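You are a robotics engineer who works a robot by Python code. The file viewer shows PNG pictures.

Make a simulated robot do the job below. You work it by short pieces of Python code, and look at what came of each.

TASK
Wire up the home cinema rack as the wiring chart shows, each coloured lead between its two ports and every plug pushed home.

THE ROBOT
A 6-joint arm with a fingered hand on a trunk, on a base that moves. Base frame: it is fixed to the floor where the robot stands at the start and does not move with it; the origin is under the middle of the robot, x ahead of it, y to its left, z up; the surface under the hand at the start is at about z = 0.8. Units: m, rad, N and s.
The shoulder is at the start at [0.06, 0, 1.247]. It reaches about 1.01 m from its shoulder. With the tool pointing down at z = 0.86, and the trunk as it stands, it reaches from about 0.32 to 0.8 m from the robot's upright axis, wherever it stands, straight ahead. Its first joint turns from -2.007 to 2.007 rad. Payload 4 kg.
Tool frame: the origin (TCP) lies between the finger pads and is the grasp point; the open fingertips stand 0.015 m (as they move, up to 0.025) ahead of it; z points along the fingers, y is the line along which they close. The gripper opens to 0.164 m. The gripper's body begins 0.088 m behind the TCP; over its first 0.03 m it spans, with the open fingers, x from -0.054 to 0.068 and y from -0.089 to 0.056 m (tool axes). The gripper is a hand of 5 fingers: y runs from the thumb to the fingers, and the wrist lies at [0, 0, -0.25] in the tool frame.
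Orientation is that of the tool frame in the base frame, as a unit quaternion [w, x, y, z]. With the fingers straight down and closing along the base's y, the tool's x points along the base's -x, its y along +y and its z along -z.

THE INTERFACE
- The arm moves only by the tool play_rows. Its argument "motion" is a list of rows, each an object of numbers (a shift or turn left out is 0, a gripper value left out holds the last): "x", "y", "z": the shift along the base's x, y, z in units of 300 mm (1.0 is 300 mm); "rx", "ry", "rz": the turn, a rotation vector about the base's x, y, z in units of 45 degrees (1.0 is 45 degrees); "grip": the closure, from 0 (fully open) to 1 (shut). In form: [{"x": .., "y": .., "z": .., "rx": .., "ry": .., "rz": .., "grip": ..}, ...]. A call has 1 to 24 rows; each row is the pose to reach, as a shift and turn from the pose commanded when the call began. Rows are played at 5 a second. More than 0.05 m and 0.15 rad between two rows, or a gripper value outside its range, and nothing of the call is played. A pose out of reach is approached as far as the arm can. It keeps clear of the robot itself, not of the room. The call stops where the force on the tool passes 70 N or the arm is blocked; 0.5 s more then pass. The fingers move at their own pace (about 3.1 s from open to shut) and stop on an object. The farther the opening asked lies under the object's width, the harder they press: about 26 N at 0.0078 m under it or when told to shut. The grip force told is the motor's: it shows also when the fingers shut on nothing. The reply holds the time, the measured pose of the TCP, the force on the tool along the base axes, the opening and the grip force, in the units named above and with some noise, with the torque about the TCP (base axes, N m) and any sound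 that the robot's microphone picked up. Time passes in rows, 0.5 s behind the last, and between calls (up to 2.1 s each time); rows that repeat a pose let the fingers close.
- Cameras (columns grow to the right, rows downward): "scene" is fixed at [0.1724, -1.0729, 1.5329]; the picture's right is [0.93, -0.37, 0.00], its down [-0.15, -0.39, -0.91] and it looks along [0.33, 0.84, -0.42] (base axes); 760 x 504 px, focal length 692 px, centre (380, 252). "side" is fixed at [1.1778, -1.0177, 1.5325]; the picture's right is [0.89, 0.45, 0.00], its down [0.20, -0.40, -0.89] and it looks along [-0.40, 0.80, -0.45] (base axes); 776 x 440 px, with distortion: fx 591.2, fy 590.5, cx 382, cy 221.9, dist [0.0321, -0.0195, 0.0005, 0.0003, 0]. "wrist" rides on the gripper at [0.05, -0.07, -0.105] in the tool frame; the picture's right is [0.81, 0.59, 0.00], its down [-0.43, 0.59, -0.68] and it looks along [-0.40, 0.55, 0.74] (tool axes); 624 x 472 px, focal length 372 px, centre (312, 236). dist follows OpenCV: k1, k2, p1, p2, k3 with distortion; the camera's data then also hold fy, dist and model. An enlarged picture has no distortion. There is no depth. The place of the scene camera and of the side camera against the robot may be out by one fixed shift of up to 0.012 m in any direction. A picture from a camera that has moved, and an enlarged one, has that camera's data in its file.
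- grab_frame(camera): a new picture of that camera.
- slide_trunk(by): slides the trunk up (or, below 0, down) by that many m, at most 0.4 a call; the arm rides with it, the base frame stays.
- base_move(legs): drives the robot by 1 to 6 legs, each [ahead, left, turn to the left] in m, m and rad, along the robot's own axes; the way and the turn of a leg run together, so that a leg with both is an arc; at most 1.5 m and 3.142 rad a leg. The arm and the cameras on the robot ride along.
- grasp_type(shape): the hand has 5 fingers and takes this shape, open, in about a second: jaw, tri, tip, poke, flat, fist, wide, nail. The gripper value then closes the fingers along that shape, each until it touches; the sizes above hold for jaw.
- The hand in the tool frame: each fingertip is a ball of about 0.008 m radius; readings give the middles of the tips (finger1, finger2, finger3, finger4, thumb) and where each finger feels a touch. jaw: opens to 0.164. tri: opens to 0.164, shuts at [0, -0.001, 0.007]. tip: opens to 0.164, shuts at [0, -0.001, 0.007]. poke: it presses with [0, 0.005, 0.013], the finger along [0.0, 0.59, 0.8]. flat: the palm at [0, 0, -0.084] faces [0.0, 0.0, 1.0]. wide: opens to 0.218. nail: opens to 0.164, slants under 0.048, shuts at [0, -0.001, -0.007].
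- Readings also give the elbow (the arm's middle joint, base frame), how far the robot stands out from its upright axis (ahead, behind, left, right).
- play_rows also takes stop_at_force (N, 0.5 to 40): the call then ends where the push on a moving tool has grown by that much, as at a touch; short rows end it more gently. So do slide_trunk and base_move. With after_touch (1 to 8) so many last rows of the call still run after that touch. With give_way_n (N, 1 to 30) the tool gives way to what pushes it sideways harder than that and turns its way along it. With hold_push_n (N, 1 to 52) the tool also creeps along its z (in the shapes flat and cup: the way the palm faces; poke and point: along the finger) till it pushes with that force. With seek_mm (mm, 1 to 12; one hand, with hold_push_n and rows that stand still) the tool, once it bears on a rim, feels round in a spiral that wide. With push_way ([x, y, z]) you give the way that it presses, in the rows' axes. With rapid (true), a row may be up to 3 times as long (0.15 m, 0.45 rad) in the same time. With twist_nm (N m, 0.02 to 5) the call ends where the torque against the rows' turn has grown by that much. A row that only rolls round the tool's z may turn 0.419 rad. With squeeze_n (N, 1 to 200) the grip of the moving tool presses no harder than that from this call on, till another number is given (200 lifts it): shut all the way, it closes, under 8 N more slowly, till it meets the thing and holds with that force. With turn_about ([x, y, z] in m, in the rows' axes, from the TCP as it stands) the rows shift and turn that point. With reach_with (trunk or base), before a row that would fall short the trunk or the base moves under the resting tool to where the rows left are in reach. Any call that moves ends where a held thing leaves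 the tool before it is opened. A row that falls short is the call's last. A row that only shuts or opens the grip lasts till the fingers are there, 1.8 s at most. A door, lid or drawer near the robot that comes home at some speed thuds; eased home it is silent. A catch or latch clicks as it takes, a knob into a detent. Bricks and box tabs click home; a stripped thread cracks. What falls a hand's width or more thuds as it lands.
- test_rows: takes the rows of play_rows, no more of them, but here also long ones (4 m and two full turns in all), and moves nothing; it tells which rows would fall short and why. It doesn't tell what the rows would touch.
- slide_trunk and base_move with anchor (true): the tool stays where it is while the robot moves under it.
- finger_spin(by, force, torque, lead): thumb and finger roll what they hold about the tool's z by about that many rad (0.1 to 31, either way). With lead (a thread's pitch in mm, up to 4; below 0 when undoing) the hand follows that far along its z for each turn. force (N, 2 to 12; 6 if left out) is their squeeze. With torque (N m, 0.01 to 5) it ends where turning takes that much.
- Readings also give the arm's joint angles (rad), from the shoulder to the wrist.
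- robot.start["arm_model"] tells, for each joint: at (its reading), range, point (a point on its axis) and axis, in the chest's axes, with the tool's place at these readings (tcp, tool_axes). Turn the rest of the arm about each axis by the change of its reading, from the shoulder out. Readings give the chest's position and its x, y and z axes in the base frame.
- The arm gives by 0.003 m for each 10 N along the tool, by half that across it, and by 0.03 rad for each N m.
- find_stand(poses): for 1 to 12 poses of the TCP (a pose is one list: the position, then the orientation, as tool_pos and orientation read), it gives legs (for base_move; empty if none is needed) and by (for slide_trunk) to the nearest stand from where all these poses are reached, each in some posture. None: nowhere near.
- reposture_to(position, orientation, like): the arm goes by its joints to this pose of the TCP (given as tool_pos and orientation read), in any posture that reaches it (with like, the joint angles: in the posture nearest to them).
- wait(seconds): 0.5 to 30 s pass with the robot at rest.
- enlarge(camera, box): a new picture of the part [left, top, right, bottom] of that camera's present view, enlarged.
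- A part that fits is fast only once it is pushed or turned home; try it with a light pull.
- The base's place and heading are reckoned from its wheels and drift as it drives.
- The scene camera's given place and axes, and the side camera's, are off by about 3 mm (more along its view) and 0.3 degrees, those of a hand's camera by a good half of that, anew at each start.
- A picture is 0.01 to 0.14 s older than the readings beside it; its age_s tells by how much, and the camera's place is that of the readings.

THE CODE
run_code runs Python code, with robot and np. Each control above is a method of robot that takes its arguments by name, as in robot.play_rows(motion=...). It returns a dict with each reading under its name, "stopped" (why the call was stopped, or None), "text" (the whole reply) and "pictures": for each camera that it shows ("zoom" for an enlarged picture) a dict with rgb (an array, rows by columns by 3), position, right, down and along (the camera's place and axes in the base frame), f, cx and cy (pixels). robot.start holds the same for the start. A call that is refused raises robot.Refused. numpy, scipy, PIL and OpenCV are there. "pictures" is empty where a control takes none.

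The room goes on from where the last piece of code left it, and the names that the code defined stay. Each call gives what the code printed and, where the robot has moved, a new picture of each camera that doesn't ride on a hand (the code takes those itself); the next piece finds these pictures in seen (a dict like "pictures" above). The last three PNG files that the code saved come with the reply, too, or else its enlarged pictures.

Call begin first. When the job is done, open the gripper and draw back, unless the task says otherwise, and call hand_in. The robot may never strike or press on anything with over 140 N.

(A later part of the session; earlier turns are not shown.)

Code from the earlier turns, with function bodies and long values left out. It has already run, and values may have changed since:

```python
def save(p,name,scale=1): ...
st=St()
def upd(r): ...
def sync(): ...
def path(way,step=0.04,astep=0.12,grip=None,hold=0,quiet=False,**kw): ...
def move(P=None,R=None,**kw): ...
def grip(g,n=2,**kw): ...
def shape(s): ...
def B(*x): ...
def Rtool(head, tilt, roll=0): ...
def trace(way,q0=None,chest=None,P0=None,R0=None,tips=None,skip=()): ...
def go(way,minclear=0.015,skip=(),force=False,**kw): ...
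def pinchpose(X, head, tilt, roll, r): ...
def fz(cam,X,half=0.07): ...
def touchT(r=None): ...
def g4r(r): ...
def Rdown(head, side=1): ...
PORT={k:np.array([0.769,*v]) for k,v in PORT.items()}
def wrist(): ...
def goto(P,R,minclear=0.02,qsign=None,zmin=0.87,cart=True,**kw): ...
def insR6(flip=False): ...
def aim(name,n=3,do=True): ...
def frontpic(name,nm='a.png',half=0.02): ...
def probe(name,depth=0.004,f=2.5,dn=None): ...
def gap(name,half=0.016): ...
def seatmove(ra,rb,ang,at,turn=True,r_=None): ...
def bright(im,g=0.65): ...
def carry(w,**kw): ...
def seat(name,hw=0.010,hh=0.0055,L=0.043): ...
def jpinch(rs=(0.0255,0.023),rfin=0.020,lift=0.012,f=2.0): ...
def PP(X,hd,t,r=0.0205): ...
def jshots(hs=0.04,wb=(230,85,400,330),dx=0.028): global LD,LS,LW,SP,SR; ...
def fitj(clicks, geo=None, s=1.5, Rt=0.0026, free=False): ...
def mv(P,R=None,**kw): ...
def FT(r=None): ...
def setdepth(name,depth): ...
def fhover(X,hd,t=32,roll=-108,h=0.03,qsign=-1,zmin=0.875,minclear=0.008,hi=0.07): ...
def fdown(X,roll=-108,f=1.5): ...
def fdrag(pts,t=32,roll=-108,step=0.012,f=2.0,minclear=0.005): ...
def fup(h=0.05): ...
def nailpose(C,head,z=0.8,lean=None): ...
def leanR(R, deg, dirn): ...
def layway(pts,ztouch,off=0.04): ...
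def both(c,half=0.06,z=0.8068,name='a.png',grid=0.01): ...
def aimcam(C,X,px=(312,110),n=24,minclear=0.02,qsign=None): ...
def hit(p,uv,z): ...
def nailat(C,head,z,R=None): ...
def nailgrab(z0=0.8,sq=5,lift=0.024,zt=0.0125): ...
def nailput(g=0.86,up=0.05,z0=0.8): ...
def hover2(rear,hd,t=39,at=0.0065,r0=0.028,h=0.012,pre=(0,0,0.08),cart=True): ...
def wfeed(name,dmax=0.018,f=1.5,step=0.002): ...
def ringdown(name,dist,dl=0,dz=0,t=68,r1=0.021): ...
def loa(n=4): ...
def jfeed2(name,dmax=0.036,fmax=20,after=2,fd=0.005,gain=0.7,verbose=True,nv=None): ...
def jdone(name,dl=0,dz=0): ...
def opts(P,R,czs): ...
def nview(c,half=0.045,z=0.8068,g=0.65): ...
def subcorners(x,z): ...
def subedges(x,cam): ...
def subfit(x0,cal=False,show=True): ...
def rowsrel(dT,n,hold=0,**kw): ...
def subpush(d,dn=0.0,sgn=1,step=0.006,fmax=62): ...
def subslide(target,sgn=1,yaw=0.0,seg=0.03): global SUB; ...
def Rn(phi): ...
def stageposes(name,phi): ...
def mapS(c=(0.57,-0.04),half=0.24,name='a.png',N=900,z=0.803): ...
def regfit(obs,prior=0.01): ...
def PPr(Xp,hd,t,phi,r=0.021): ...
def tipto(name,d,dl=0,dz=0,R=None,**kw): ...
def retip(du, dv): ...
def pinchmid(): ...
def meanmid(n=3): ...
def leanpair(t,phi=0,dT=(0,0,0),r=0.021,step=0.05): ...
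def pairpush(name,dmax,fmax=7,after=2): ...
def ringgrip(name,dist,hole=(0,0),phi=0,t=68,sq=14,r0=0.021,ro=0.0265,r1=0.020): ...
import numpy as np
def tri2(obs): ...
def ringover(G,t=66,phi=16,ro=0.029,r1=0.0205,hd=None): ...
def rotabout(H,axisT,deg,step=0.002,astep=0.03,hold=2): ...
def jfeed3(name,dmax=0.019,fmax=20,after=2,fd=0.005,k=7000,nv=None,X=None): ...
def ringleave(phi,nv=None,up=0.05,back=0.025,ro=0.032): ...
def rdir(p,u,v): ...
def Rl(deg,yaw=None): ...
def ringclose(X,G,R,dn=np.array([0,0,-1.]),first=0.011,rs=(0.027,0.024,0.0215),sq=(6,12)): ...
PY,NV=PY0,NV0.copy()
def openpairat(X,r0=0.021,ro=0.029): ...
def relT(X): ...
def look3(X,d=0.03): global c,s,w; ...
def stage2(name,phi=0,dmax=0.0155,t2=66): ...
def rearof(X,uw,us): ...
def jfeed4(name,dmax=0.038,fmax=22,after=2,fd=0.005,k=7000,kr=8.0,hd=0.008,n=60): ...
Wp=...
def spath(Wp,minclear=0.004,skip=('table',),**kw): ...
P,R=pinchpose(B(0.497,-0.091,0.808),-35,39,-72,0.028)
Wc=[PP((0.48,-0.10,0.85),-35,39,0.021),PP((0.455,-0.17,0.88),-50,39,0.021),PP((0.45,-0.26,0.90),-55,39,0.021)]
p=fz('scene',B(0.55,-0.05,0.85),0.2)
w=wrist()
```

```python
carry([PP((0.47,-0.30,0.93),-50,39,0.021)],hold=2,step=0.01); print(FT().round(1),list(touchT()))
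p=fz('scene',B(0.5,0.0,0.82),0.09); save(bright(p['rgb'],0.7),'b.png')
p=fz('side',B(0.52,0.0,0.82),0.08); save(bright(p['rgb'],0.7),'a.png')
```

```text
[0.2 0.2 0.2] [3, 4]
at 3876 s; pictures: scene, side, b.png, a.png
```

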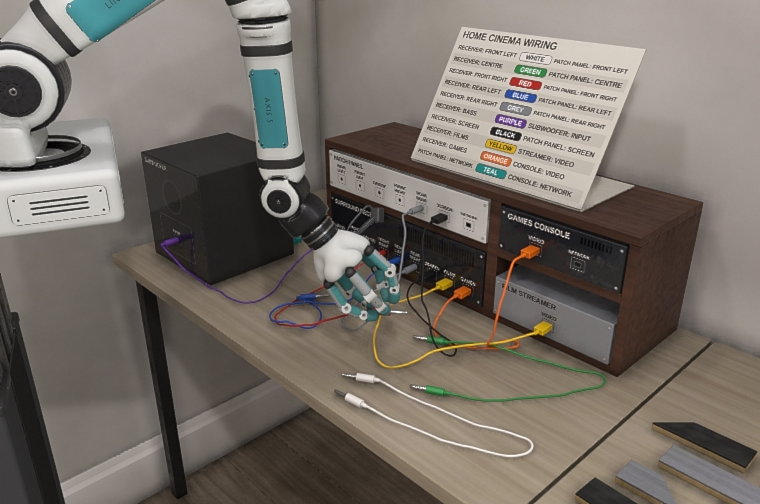

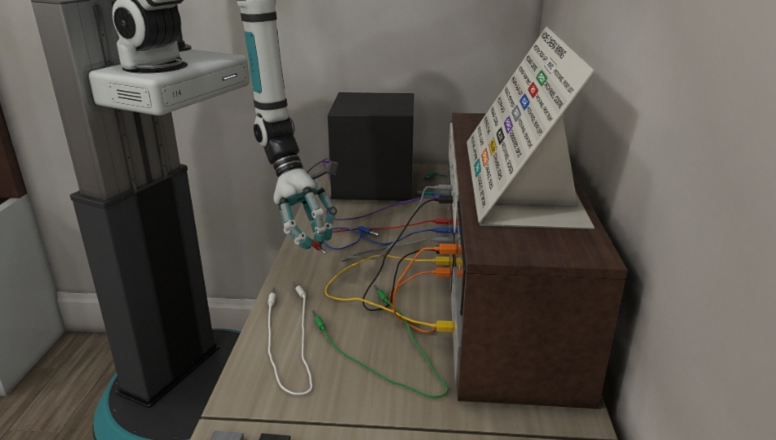

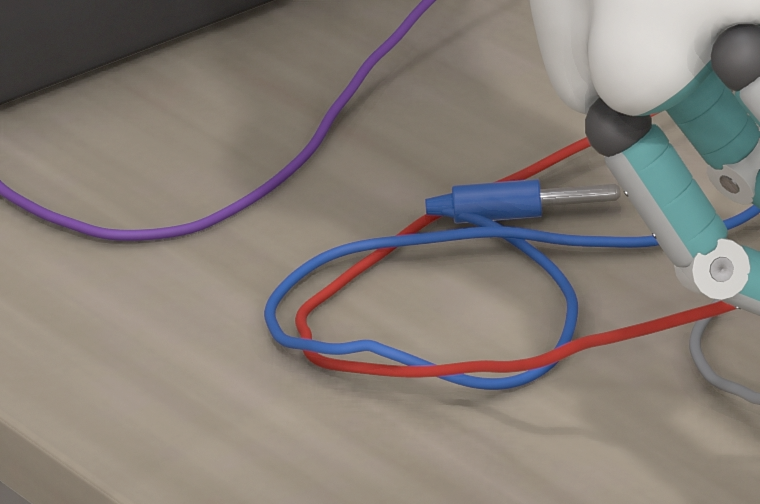

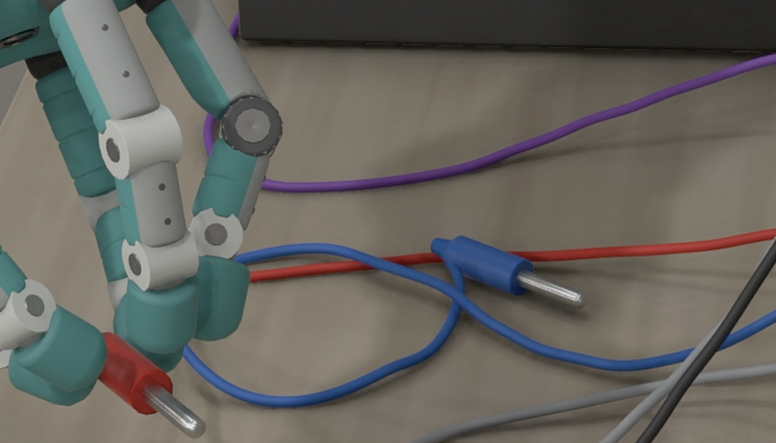

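```python
X=PORT['pFR']
Wc=[PP((0.50,-0.24,0.99),-35,39,0.021),PP((0.54,-0.13,1.02),-12,39,0.021),PP((0.61,-0.065,1.005),0,39,0.021),PP((X[0]-0.082,X[1],X[2]+0.003),PY,39,0.021)]
print(trace(Wc))
for p in Wc: carry([p],hold=1,step=0.01); print(FT().round(1),list(touchT()))
robot.wait(seconds=1); sync(); jshots(hs=0.045)
```

```text
{'q': array([-0.3 ,  0.8 ,  0.  ,  1.92, -0.2 , -0.27,  2.01]), 'margin': 0.2, 'maxstep': 0.06, 'err': 0.0, 'clear': {'rack': (0.04, 'knuckle'), 'pl_pRR': (0.037, 'knuckle')}}
[0.3 0.6 0.4] [3, 4]
[-0.4  0.5  0.1] [3, 4]
[-0.2 -1.1 -0.4] [3, 4]
[-0.3  0.7  0.1] [3, 4]
at 3889 s; pictures: scene, side, a.png
```

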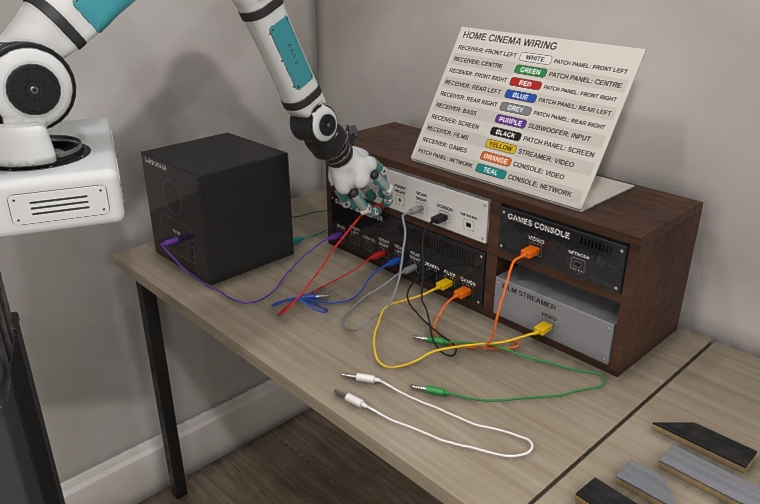

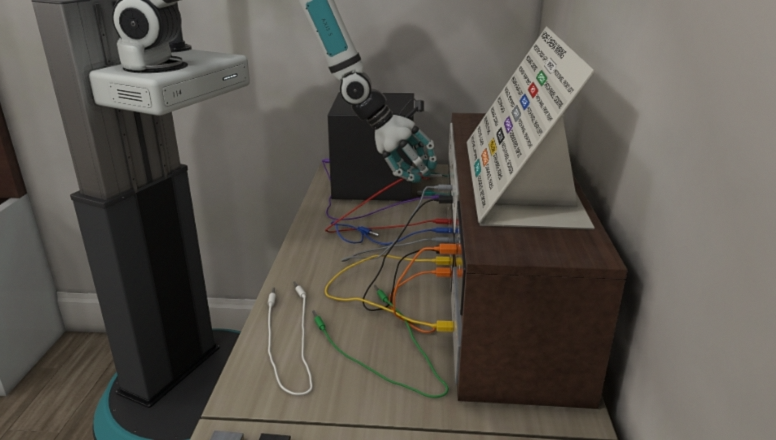

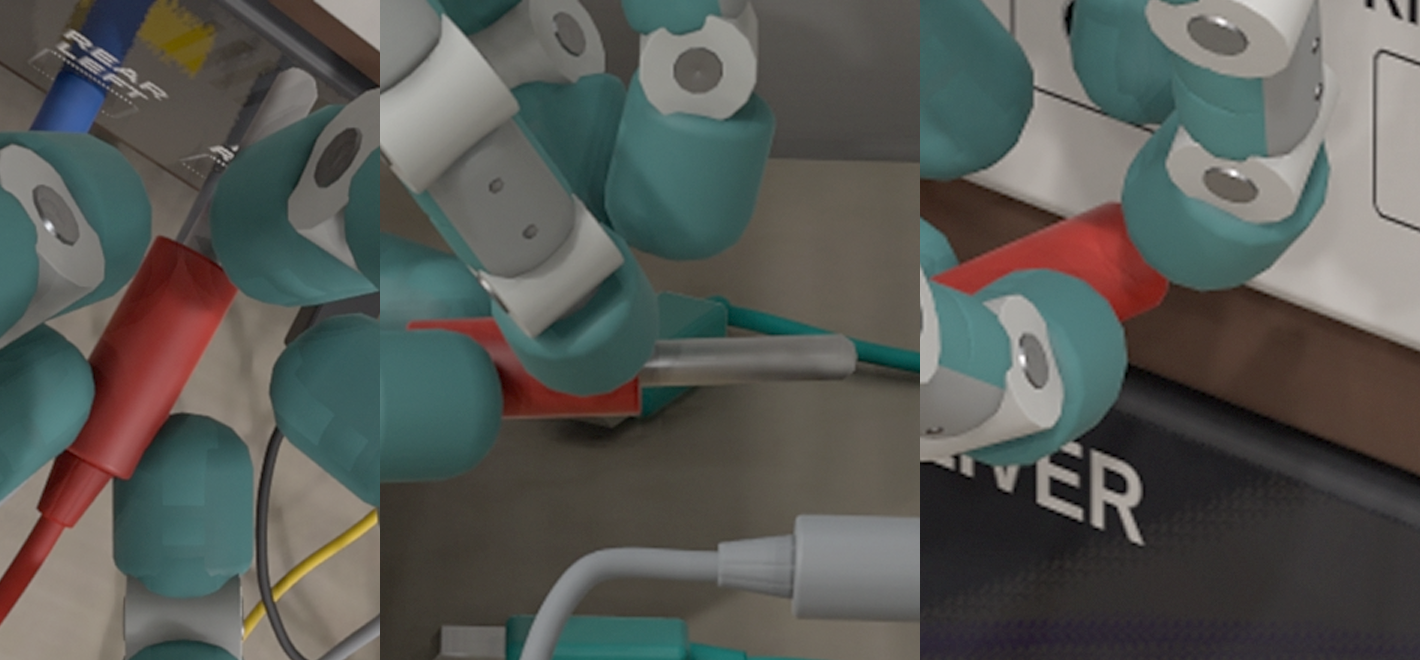

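```python
fitj({'w':{'T':(307,72),'f':(198,262),'r':(97,466),'e':(56,519)},'d':{'T':(857,356),'a':(670,363),'a2':(500,368.5)},'s':{'a':(1125,258)}})
Rins=Rl(-3)@insR6(); tipto('pFR',0.008,R=Rins); m=aim('pFR',n=2,do=False); frontpic('pFR')
```

```text
tip T [ 0.7439 -0.0585  0.9938] tool [ 0.0283 -0.0102  0.0423] d [ 0.7872 -0.2454  0.5658] yaw,pitch [-0.5  4.3] sd [0.37 0.23 0.64] [0.3 0.3]
geo [30.  31.5 11. ] camshift [0.5 0.3 0.1 0.2] res 5.1 1.32 ins tilt 34.5
tips behind pin tip [28.  39.5 58.3 58.8 39.6]
tip [-7.2  0.9  0.9] [-0.   0.  -0.3] [3, 4] 
aim dn,dl,dz [[8.7, 0.1, -1.9], [8.8, 0.0, -2.0]] score 0.71 size [28.17 21.9 ]
at 3891 s; pictures: scene, side, a.png
```

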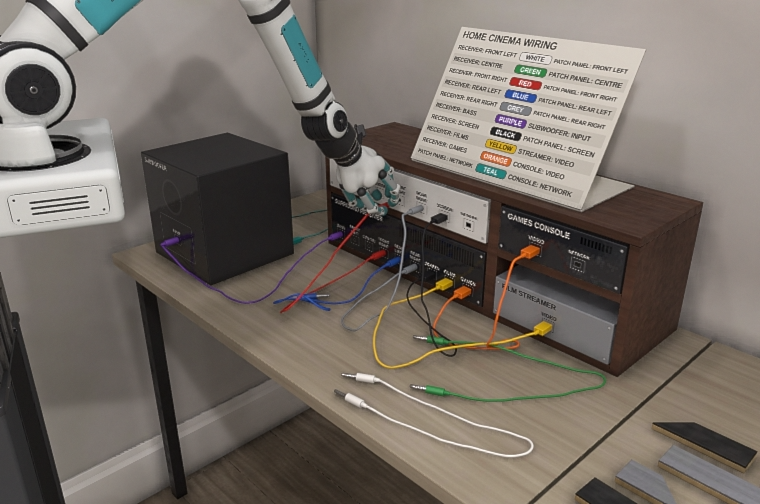

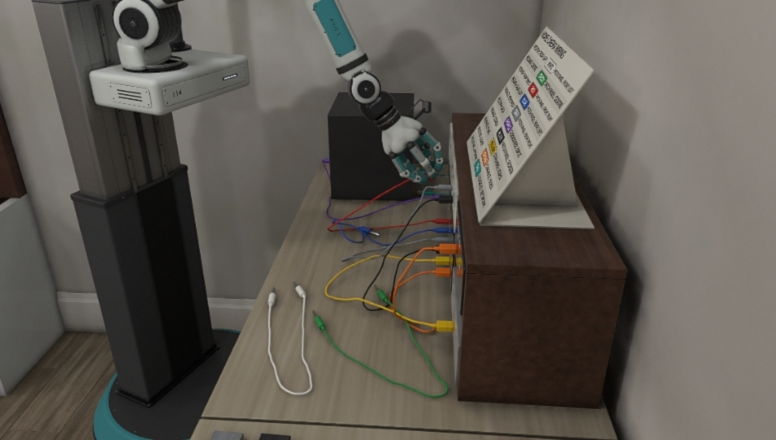

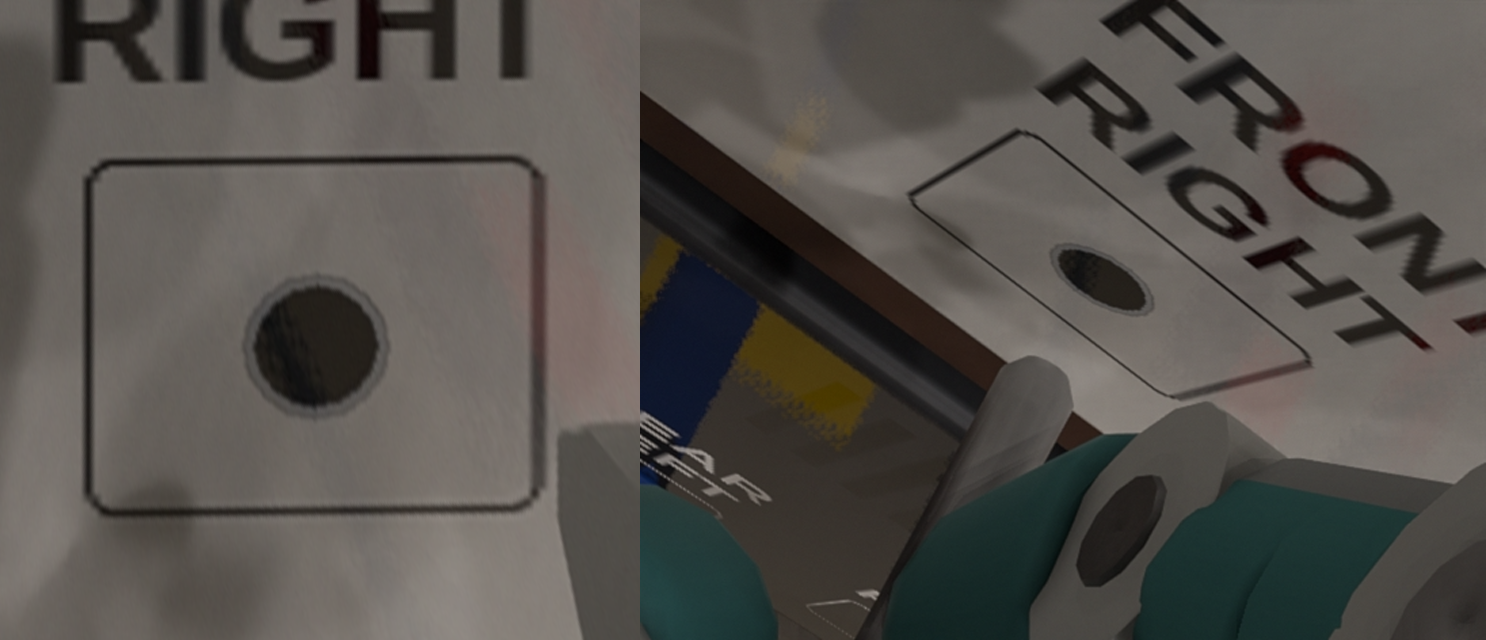

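```python
move(st.P+B(0,0.0,-0.0014),hold=2,quiet=True)
ok=probe('pFR',0.005,f=1.3)
if ok:
    wfeed('pFR',0.011); stage2('pFR',t2=70)
else: frontpic('pFR')
```

```text
-3.0 [-0.2 -0.2  0.1] [] | -2.0 [-0.   0.2 -0.2] [] | -1.0 [ 0.1 -0.1 -0.2] [] | -0.0 [0.1 0.  0. ] [] | 1.0 [-0.4 -0.2 -0.1] [] | 2.0 [-0.1 -0.1  0. ] [] | 3.0 [-0.   0.1  0.5] [] | 4.0 [ 0.2  0.  -0.1] [] | 5.0 [ 0.1 -0.3 -0. ] [] | free
6.5 [0.5, 0.2, -0.2] [3, 4] | 8.2 [0.0, 0.0, 0.1] [3, 4] | 9.6 [-0.2, 0.1, -0.1] [3, 4] | 9.8 [-1.1, -0.2, 0.7] [3, 4] | 10.7 [-2.5, -0.6, 0.9] [3, 4]
0.7 {'rack': (0.008, 'knuckle')}
46 [-2.   0.3  0.6] {3: [0.7176, -0.0682, 0.9895], 4: [0.7175, -0.0553, 0.9891]} None
0.64 {'rack': (0.014, 'tip')}
56 [-1.7 -0.   0.8] {3: [0.7183, -0.0684, 0.9878], 4: [0.7185, -0.0544, 0.9884]} None
{3: [-49.1, -7.6, -2.7], 4: [-48.9, 6.4, -2.1]}
10.3 [-2.6, -0.3, 0.4] [3, 4] | 12.0 [-4.0, 0.2, 0.3] [3, 4] | 12.6 [-4.4, -0.1, 0.6] [3, 4] | 13.0 [-5.0, 0.0, 0.9] [3, 4] | 13.7 [-5.8, 0.0, 1.3] [3, 4]
{3: [-46.1, -7.2, -2.6], 4: [-45.8, 6.2, -2.7]}
[-1.3  0.7  0.8]
0.36 {'rack': (0.017, 'tip')}
70 [-0.1 -0.3  0.7] {3: [0.7217, -0.0669, 0.9909], 4: [0.7212, -0.0528, 0.9913]} None
{3: [-45.7, -6.1, 0.4], 4: [-46.2, 8.0, 0.8]}
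 [-0.   0.4  0.5] [3, 4] |  [-0.5 -0.4  0. ] [] |  [-0.3 -0.7 -0.1] [] | [[-28.8, -1.1, 50.5], [-35.1, -28.0, 32.8], [-45.2, -18.0, 1.5], [-45.1, 15.0, 2.3], [-36.6, 26.4, 32.6]]
at 3918 s; pictures: scene, side, a.png, b.png
```

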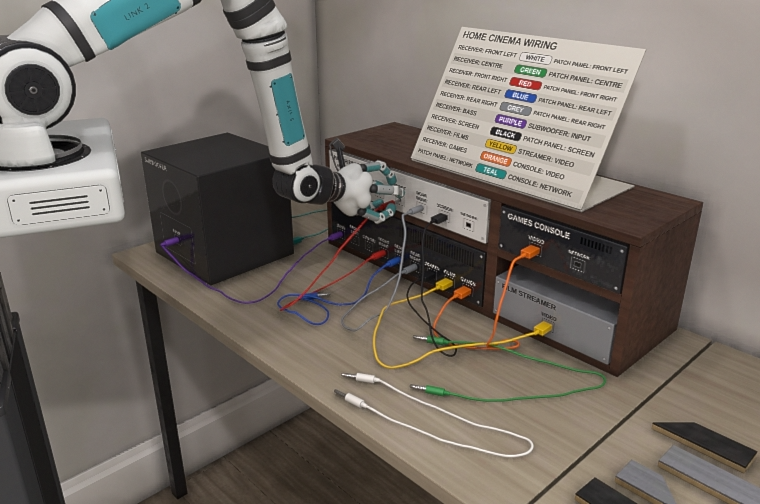

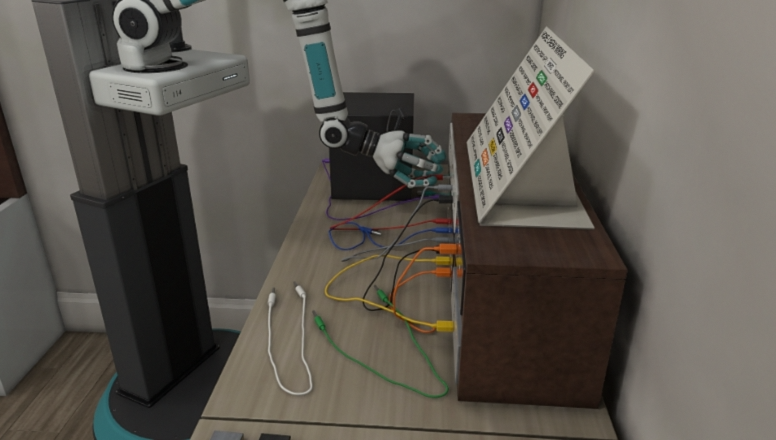

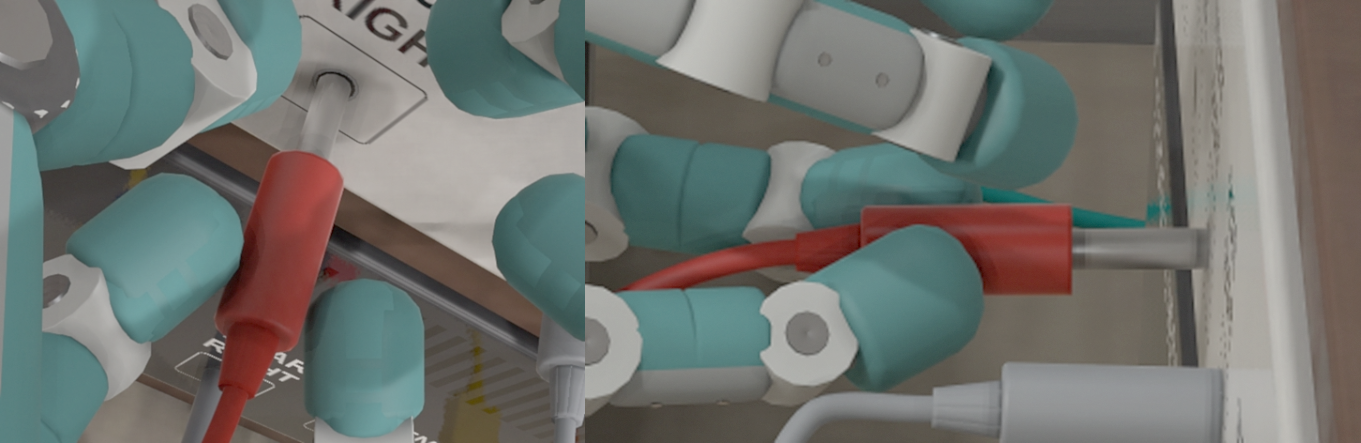

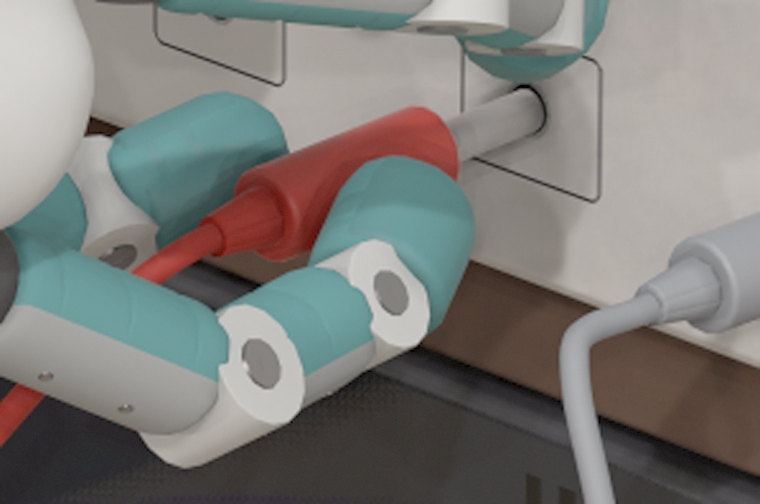

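```python
Xr=rearof(X,(260,323),(860,251))
def stage3(name,G,t=70,phi=0,depth=0.011,sq=22,leave=True):
    X=PORT[name]; R=Rn(phi)@Rtool(PY,t,-72); dn=Rn(phi)@np.array([0,0,-1.])
    tr=trace([(B(X+G)-R@np.array([0,0,0.006]),R)],skip=('table',)); print(tr['margin'],{k:v for k,v in tr['clear'].items() if v[0]<0.015})
    if tr['margin']<0.04: raise Exception('range')
    ringclose(X,X+np.array(G),R,dn=dn)
    if len(touchT())<4: raise Exception('grip')
    r=upd(robot.play_rows(motion=[{'grip':1.0}]*3,squeeze_n=sq)); st.f0=np.array(st.r['fingertips']); setdepth(name,depth)
    ok=jfeed4(name); print(relT(X))
    if ok and leave:
        ringleave(phi,ro=0.030); seat(name,0.007,0.007); save(bright(gap(name,0.024),0.7),'b.png')
    else: look3(X,0.02)
    return ok
stage3('pFR',[-0.040,0.0004,-0.0008],t=75)
```

```text
rear [-52.4   0.9  -2.3]
0.22 {'pl_pRR': (0.013, 'knuckle')}
[ 0.9 -1.2 -0.3] []
[ 0.1  0.2 -0. ] [] [[-42.9, -15.6, -11.4], [-43.3, 15.7, -11.8]]
[-0.3  0.1 -0.1] [3, 4] [[-44.1, -8.1, -6.0], [-44.9, 11.1, -5.6]]
[-0.2 -0.1 -0. ] [] [[-43.4, -11.5, -18.6], [-43.4, 15.7, -18.9]]
off [ 0.4 -1.9 -1.1]
0.0082 4.1 [-0.4 -0.5  0.3] {2: [-38.1, -3.2, 2.3], 3: [-42.9, -3.3, -7.6], 4: [-43.2, 8.3, -8.4], 5: [-39.2, 7.5, 2.5]}
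0.0085 8.0 [ 0.4 -1.   1.3] {1: [-38.2, 2.4, 5.6], 2: [-38.2, -2.9, 1.5], 3: [-42.3, -3.8, -8.5], 4: [-44.2, 8.2, -7.9], 5: [-38.3, 7.2, 2.2]}
11.2 [0.1, -0.8, 3.0] [0.03, 0.01] | 11.1 [-0.2, -1.3, 2.3] [0.01, 0.02] | 11.3 [-0.8, -0.4, 3.0] [0.07, 0.0] | 12.2 [-2.0, -1.2, 2.2] [0.01, 0.08] | 12.4 [-4.5, -1.5, 2.4] [0.04, 0.05] | 13.1 [-6.0, -0.6, 3.0] [0.05, 0.05] | 13.3 [-7.8, 0.0, 3.2] [0.05, 0.01] | 14.8 [-7.9, -1.1, 2.0] [0.04, 0.04] | 15.0 [-8.5, -1.4, 2.6] [0.09, 0.06] | 15.8 [-8.1, -1.2, 2.2] [0.01, 0.02] | 19.5 [-5.1, -1.4, 1.8] [0.02, 0.04] | 19.5 [-4.6, -1.4, 1.2] [-0.01, 0.04] | 20.4 [-5.3, -2.1, 1.3] [0.02, 0.05] | 21.4 [-5.8, -2.2, 1.2] [0.01, 0.05] | 22.5 [-7.4, -1.7, 1.7] [0.04, 0.07] | 22.5 [-7.8, -0.2, 1.1] [-0.0, -0.01] | 22.8 [-8.4, -1.0, 1.5] [0.02, 0.03] | 23.9 [-9.5, -0.6, 1.3] [0.01, -0.01] | 24.4 [-10.9, -0.6, 1.8] [0.02, 0.0] | 25.2 [-12.3, -0.6, 1.5] [0.02, 0.0] | 26.3 [-8.9, -0.5, 0.9] [-0.03, 0.01] | 27.3 [-8.9, -0.6, 1.0] [-0.04, 0.03] | 29.1 [-9.3, -1.5, 1.4] [-0.02, 0.02] | 30.0 [-9.0, -0.5, 1.3] [-0.0, -0.02] | 29.9 [-8.8, -0.5, 1.4] [-0.02, -0.02] | 31.0 [-9.4, -1.2, 1.8] [0.0, -0.01] | 31.6 [-9.0, -1.0, 1.4] [-0.0, 0.03]['heard: snap'] | 33.1 [-9.5, -1.1, 1.4] [-0.05, 0.05] | 33.3 [-9.4, -1.4, 1.8] [0.06, 0.02] snap tilt 73.8
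{1: [-15.6, 0.1, 8.1], 2: [-15.5, -5.7, 5.0], 3: [-21.0, -6.6, -3.9], 4: [-22.0, 5.4, -4.1], 5: [-17.5, 4.2, 6.0]}
unloaded [-0.4 -2.4  0.6]
[-0.4 -1.1  0.5] []
[ 0.3  0.  -0.2] []
[ 0.4 -0.2 -0. ] []
[0.2 0.1 0.1] []
[ 0.2 -0.7  0.8] []
[-0.5 -0.4 -0.2] []
at 3975 s; pictures: scene, side, b.png
```

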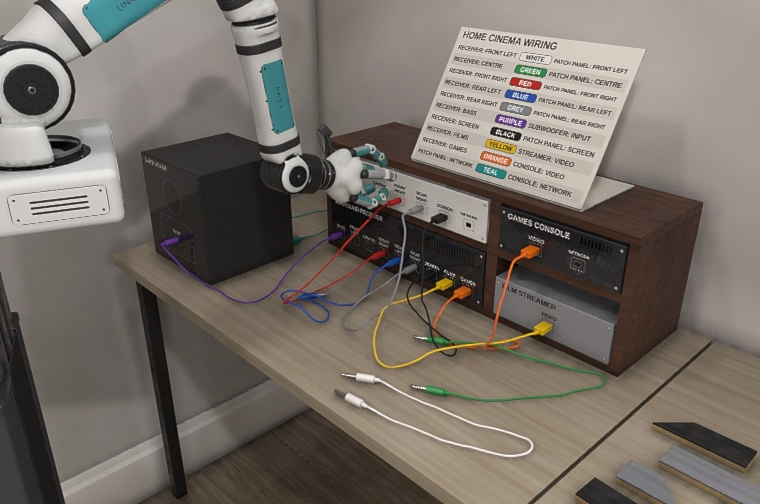

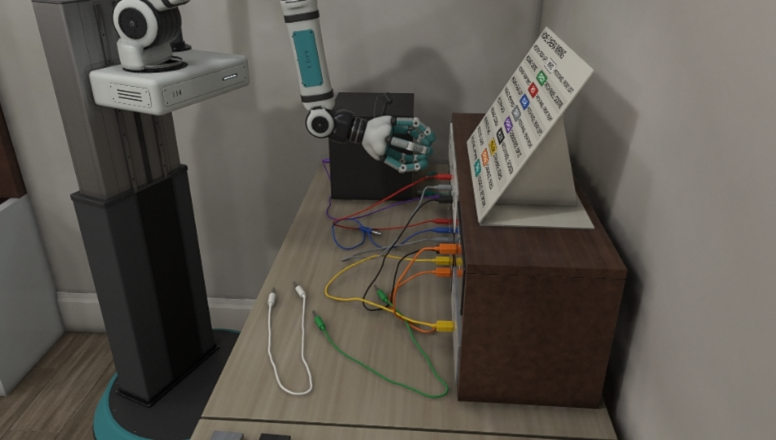

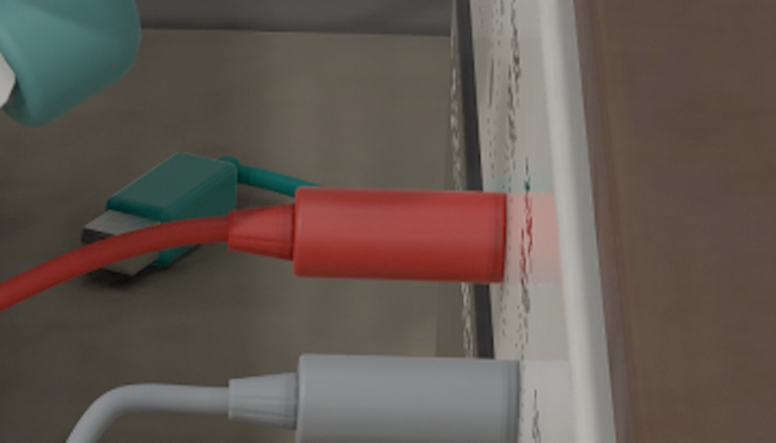

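```python
go([(st.P+B(-0.04,-0.0,0.06),Rtool(0,55,-72))],step=0.02,hold=0)
go([(B(0.50,-0.30,1.12),Rtool(-20,35,-72))],step=0.03,astep=0.1,hold=2)
both((0.56,-0.03),0.13,z=0.805,grid=0.02)
p=fz('scene',B(0.54,-0.03,0.83),0.08); save(bright(p['rgb'],0.7),'b.png')
p=fz('side',B(0.56,-0.03,0.83),0.08); save(bright(p['rgb'],0.7),'c.png')
```

```text
at 3980 s; pictures: scene, side, a.png, b.png, c.png
```

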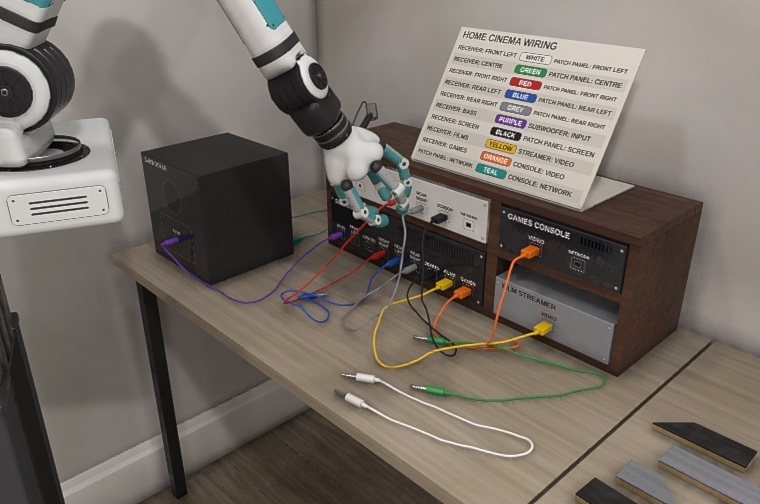

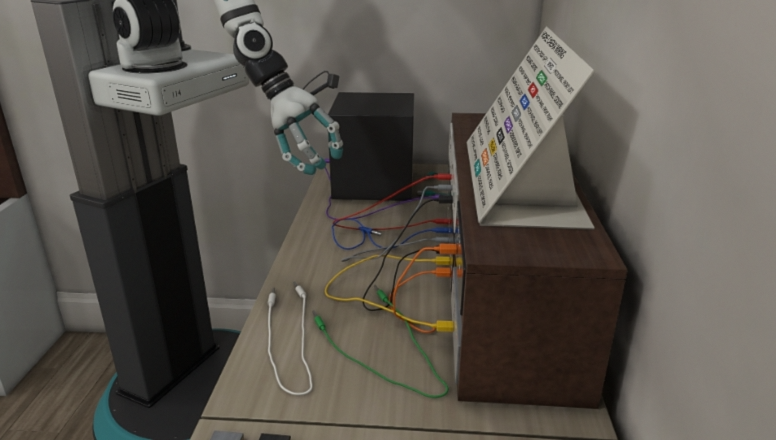

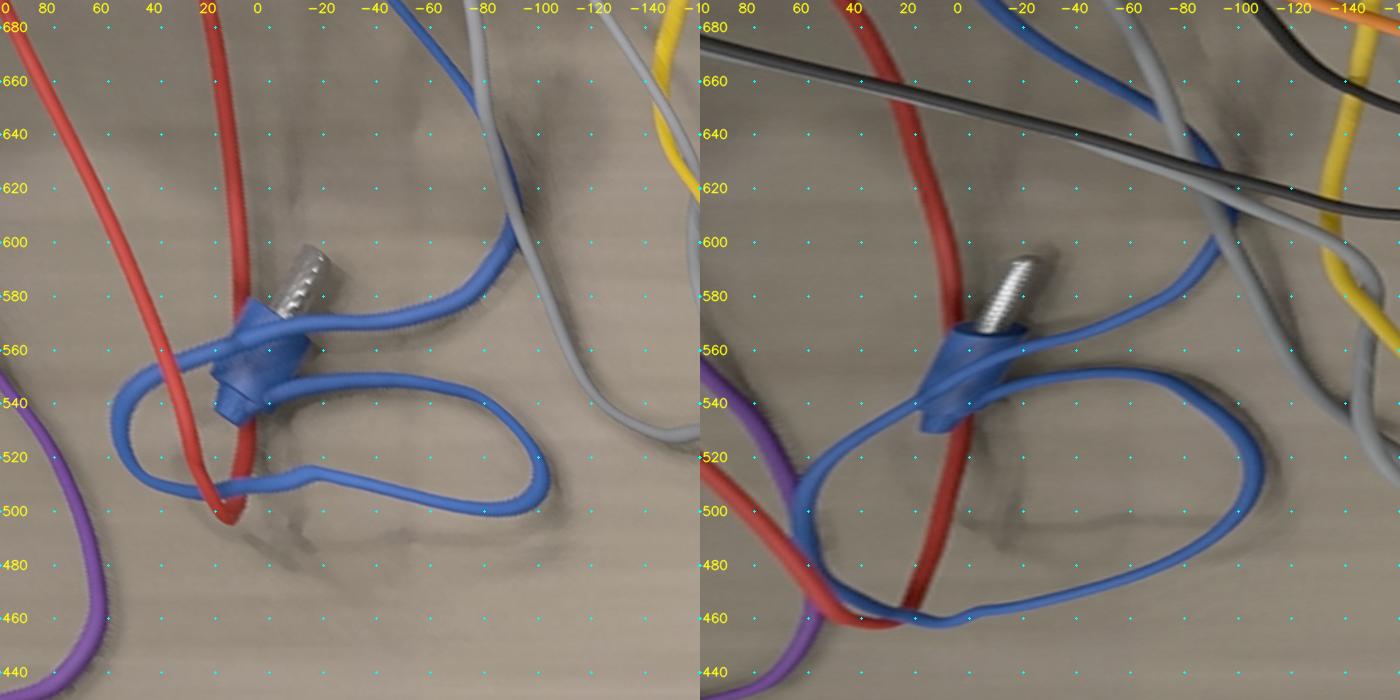

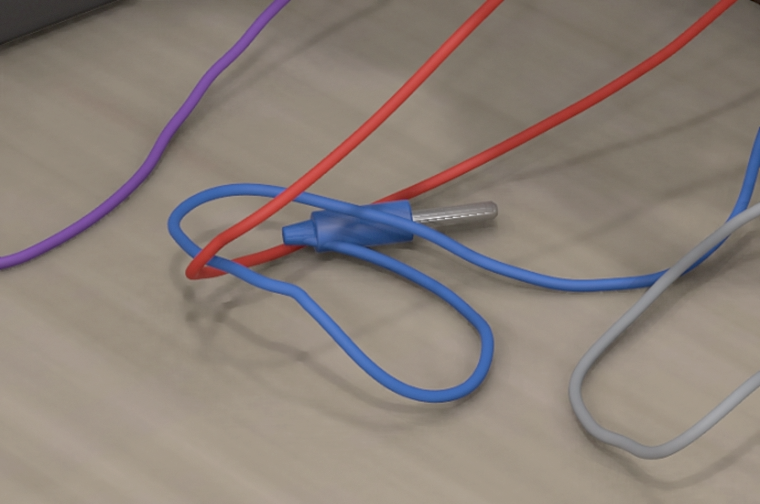

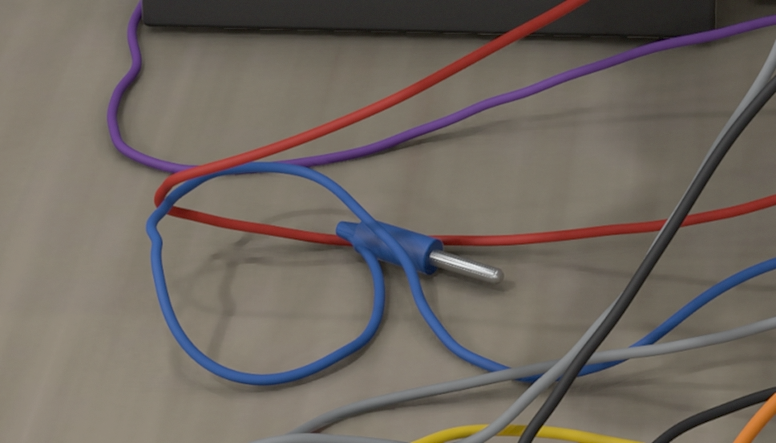

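```python
rr=0.024
go([(B(0.47,-0.12,1.0),Rtool(-5,32,-108))],step=0.03,astep=0.1,hold=0)
fhover((0.523,-0.078),-5,t=32,h=0.04,hi=0.09); fdown((0.523,-0.078))
fdrag([(0.485,-0.112,-5),(0.44,-0.16,-10),(0.40,-0.215,-15)],t=32)
p=fz('scene',B(0.52,-0.08,0.83),0.13); save(bright(p['rgb'],0.7),'b.png')
p=fz('side',B(0.54,-0.06,0.83),0.11); save(bright(p['rgb'],0.7),'c.png')
```

```text
down [-0.5  0.1  2. ] [ 0.5238 -0.0782  0.8081] {4: [0.5256, -0.0787, 0.7995]}
[ 0.485 -0.115  0.808] [0.8 0.6 3. ] [4]  
[ 0.439 -0.16   0.807] [0.5 1.  2.5] [4]  
[ 0.398 -0.214  0.808] [0.4 1.  2.6] [4]
at 4002 s; pictures: scene, side, b.png, c.png
```

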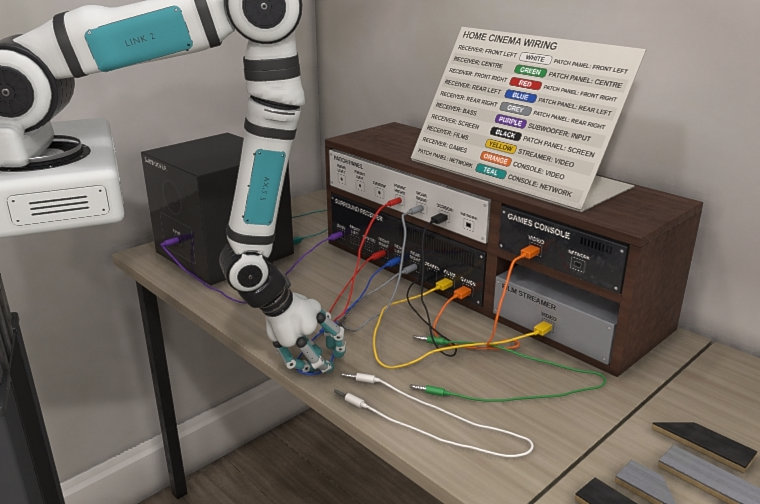

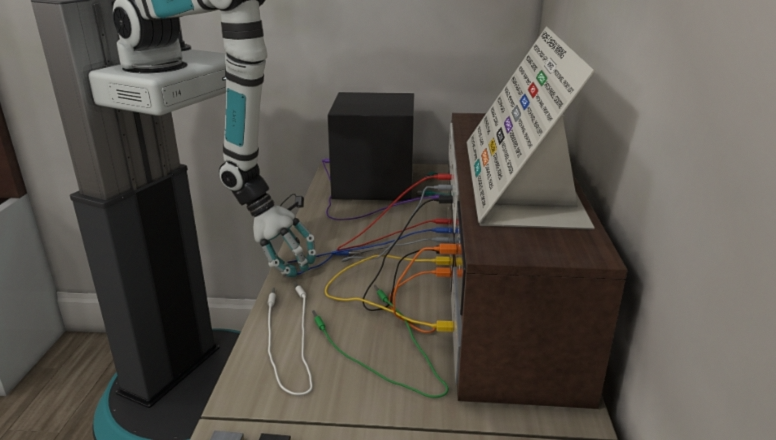

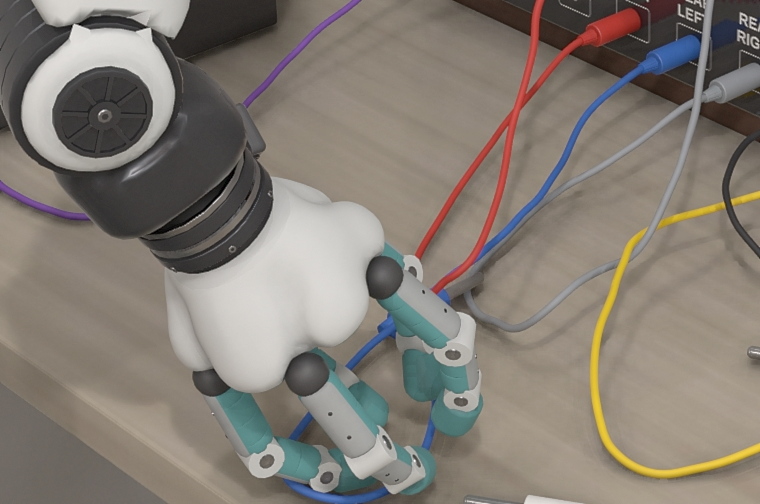

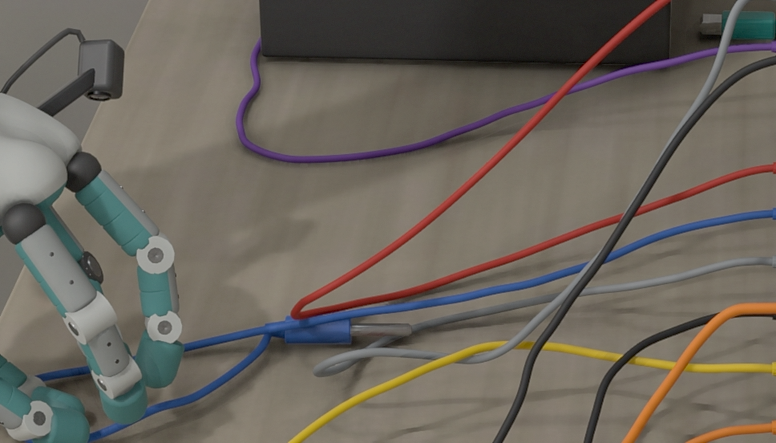

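```python
sync(); mv(st.P+B(0.008,0.006,0.003),step=0.004,hold=0); fup(0.06)
go([(B(0.43,-0.36,1.08),Rtool(-20,30,-108))],step=0.03,astep=0.1,hold=2)
both((0.48,-0.14),0.12,z=0.805,grid=0.02)
p=fz('scene',B(0.51,-0.13,0.82),0.05); save(bright(p['rgb'],0.7),'b.png')
```

```text
at 4009 s; pictures: scene, side, a.png, b.png
```

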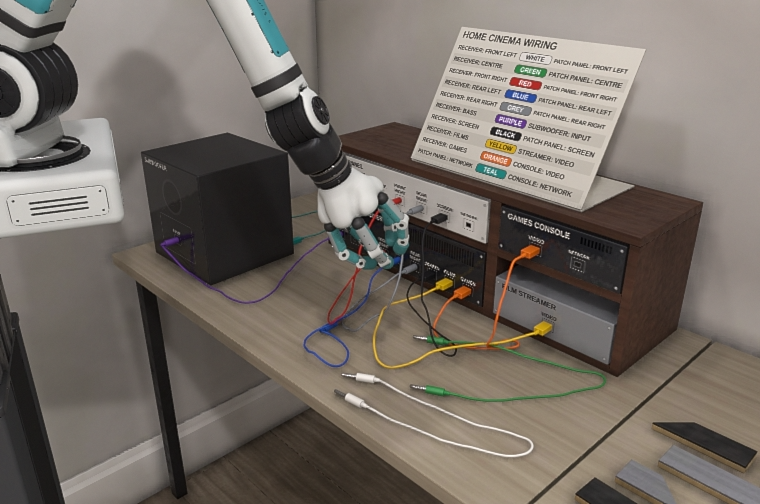

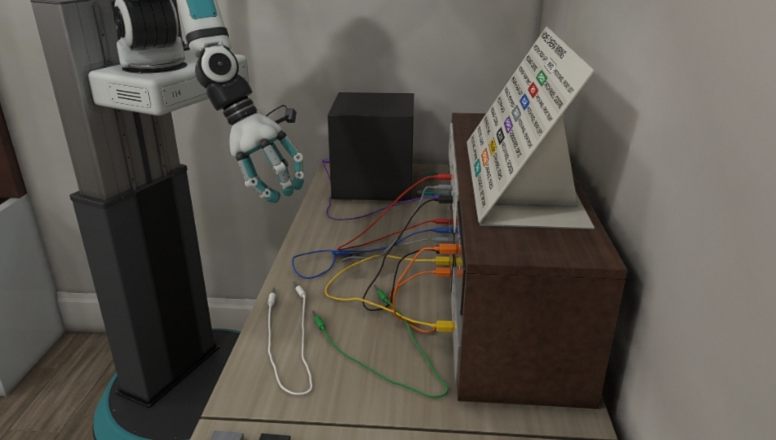

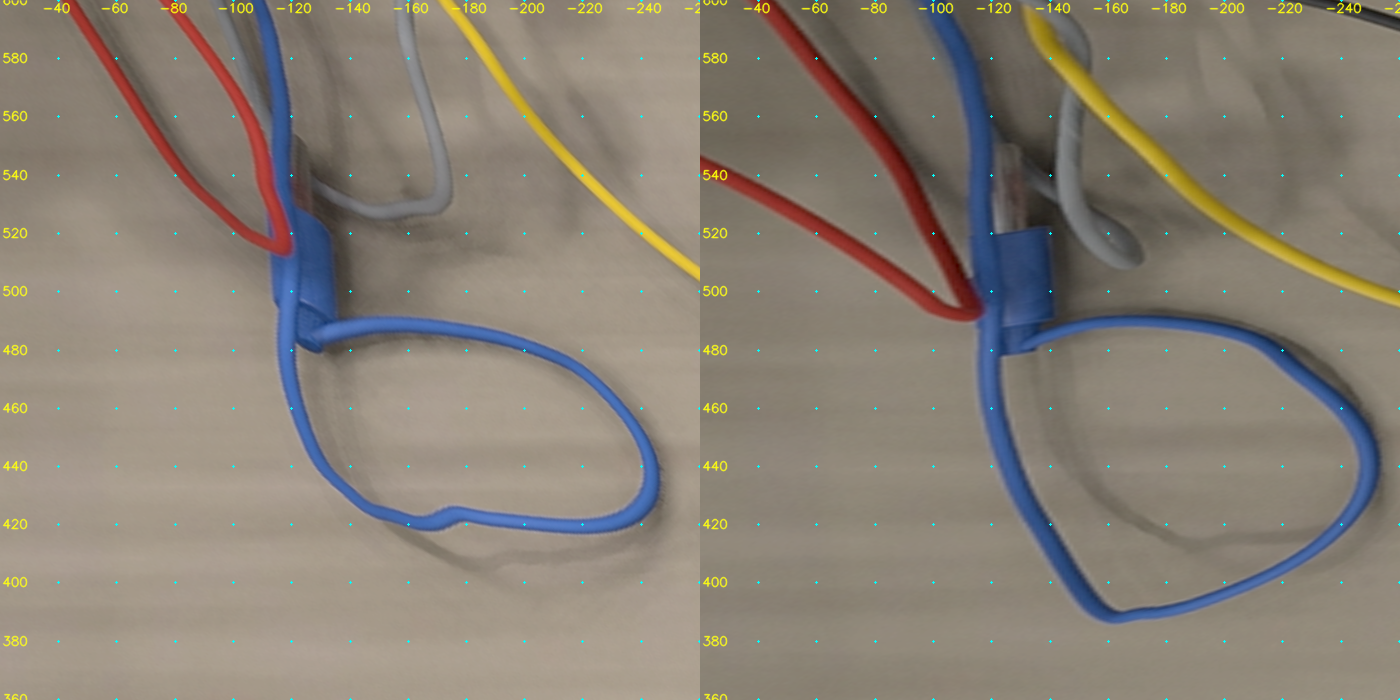

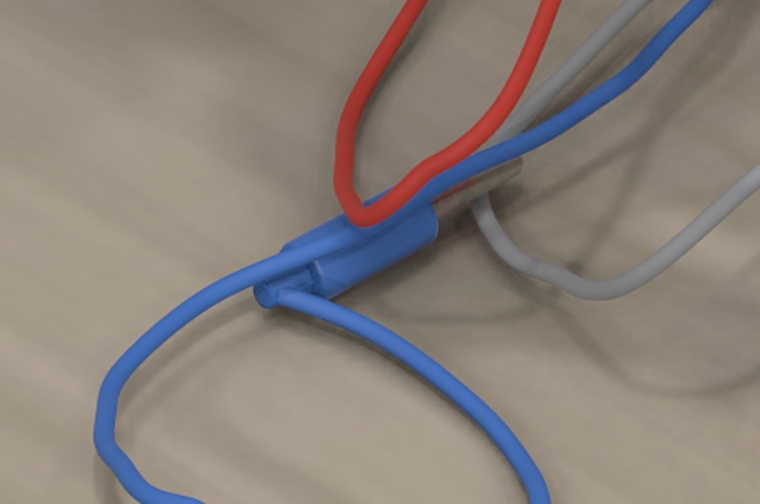

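```python
go([(B(0.45,0.0,1.10),Rtool(0,30,-108))],step=0.03,astep=0.1,hold=2)
both((0.56,-0.44),0.22,z=0.805,grid=0.02)
p=fz('scene',B(0.63,-0.42,0.82),0.13); save(bright(p['rgb'],0.7),'b.png')
```

```text
Traceback (most recent call last):
  File "code471", line 1, in <module>
    go([(B(0.45,0.0,1.10),Rtool(0,30,-108))],step=0.03,astep=0.1,hold=2)
    ~~^^^^^^^^^^^^^^^^^^^^^^^^^^^^^^^^^^^^^^^^^^^^^^^^^^^^^^^^^^^^^^^^^^
Exception: bad path {'q': array([-0.48,  0.16,  0.  ,  2.63,  0.3 , -0.18,  1.05]), 'margin': -0.08, 'maxstep': 0.13, 'err': 0.0, 'clear': {}}
at 4009 s; pictures: none, as the robot has not moved
```

```python
go([(B(0.54,0.0,1.08),Rtool(0,32,-108))],step=0.03,astep=0.1,hold=2)
both((0.56,-0.44),0.22,z=0.805,grid=0.02)
p=fz('scene',B(0.63,-0.42,0.82),0.13); save(bright(p['rgb'],0.7),'b.png')
```

```text
at 4013 s; pictures: scene, side, a.png, b.png
```

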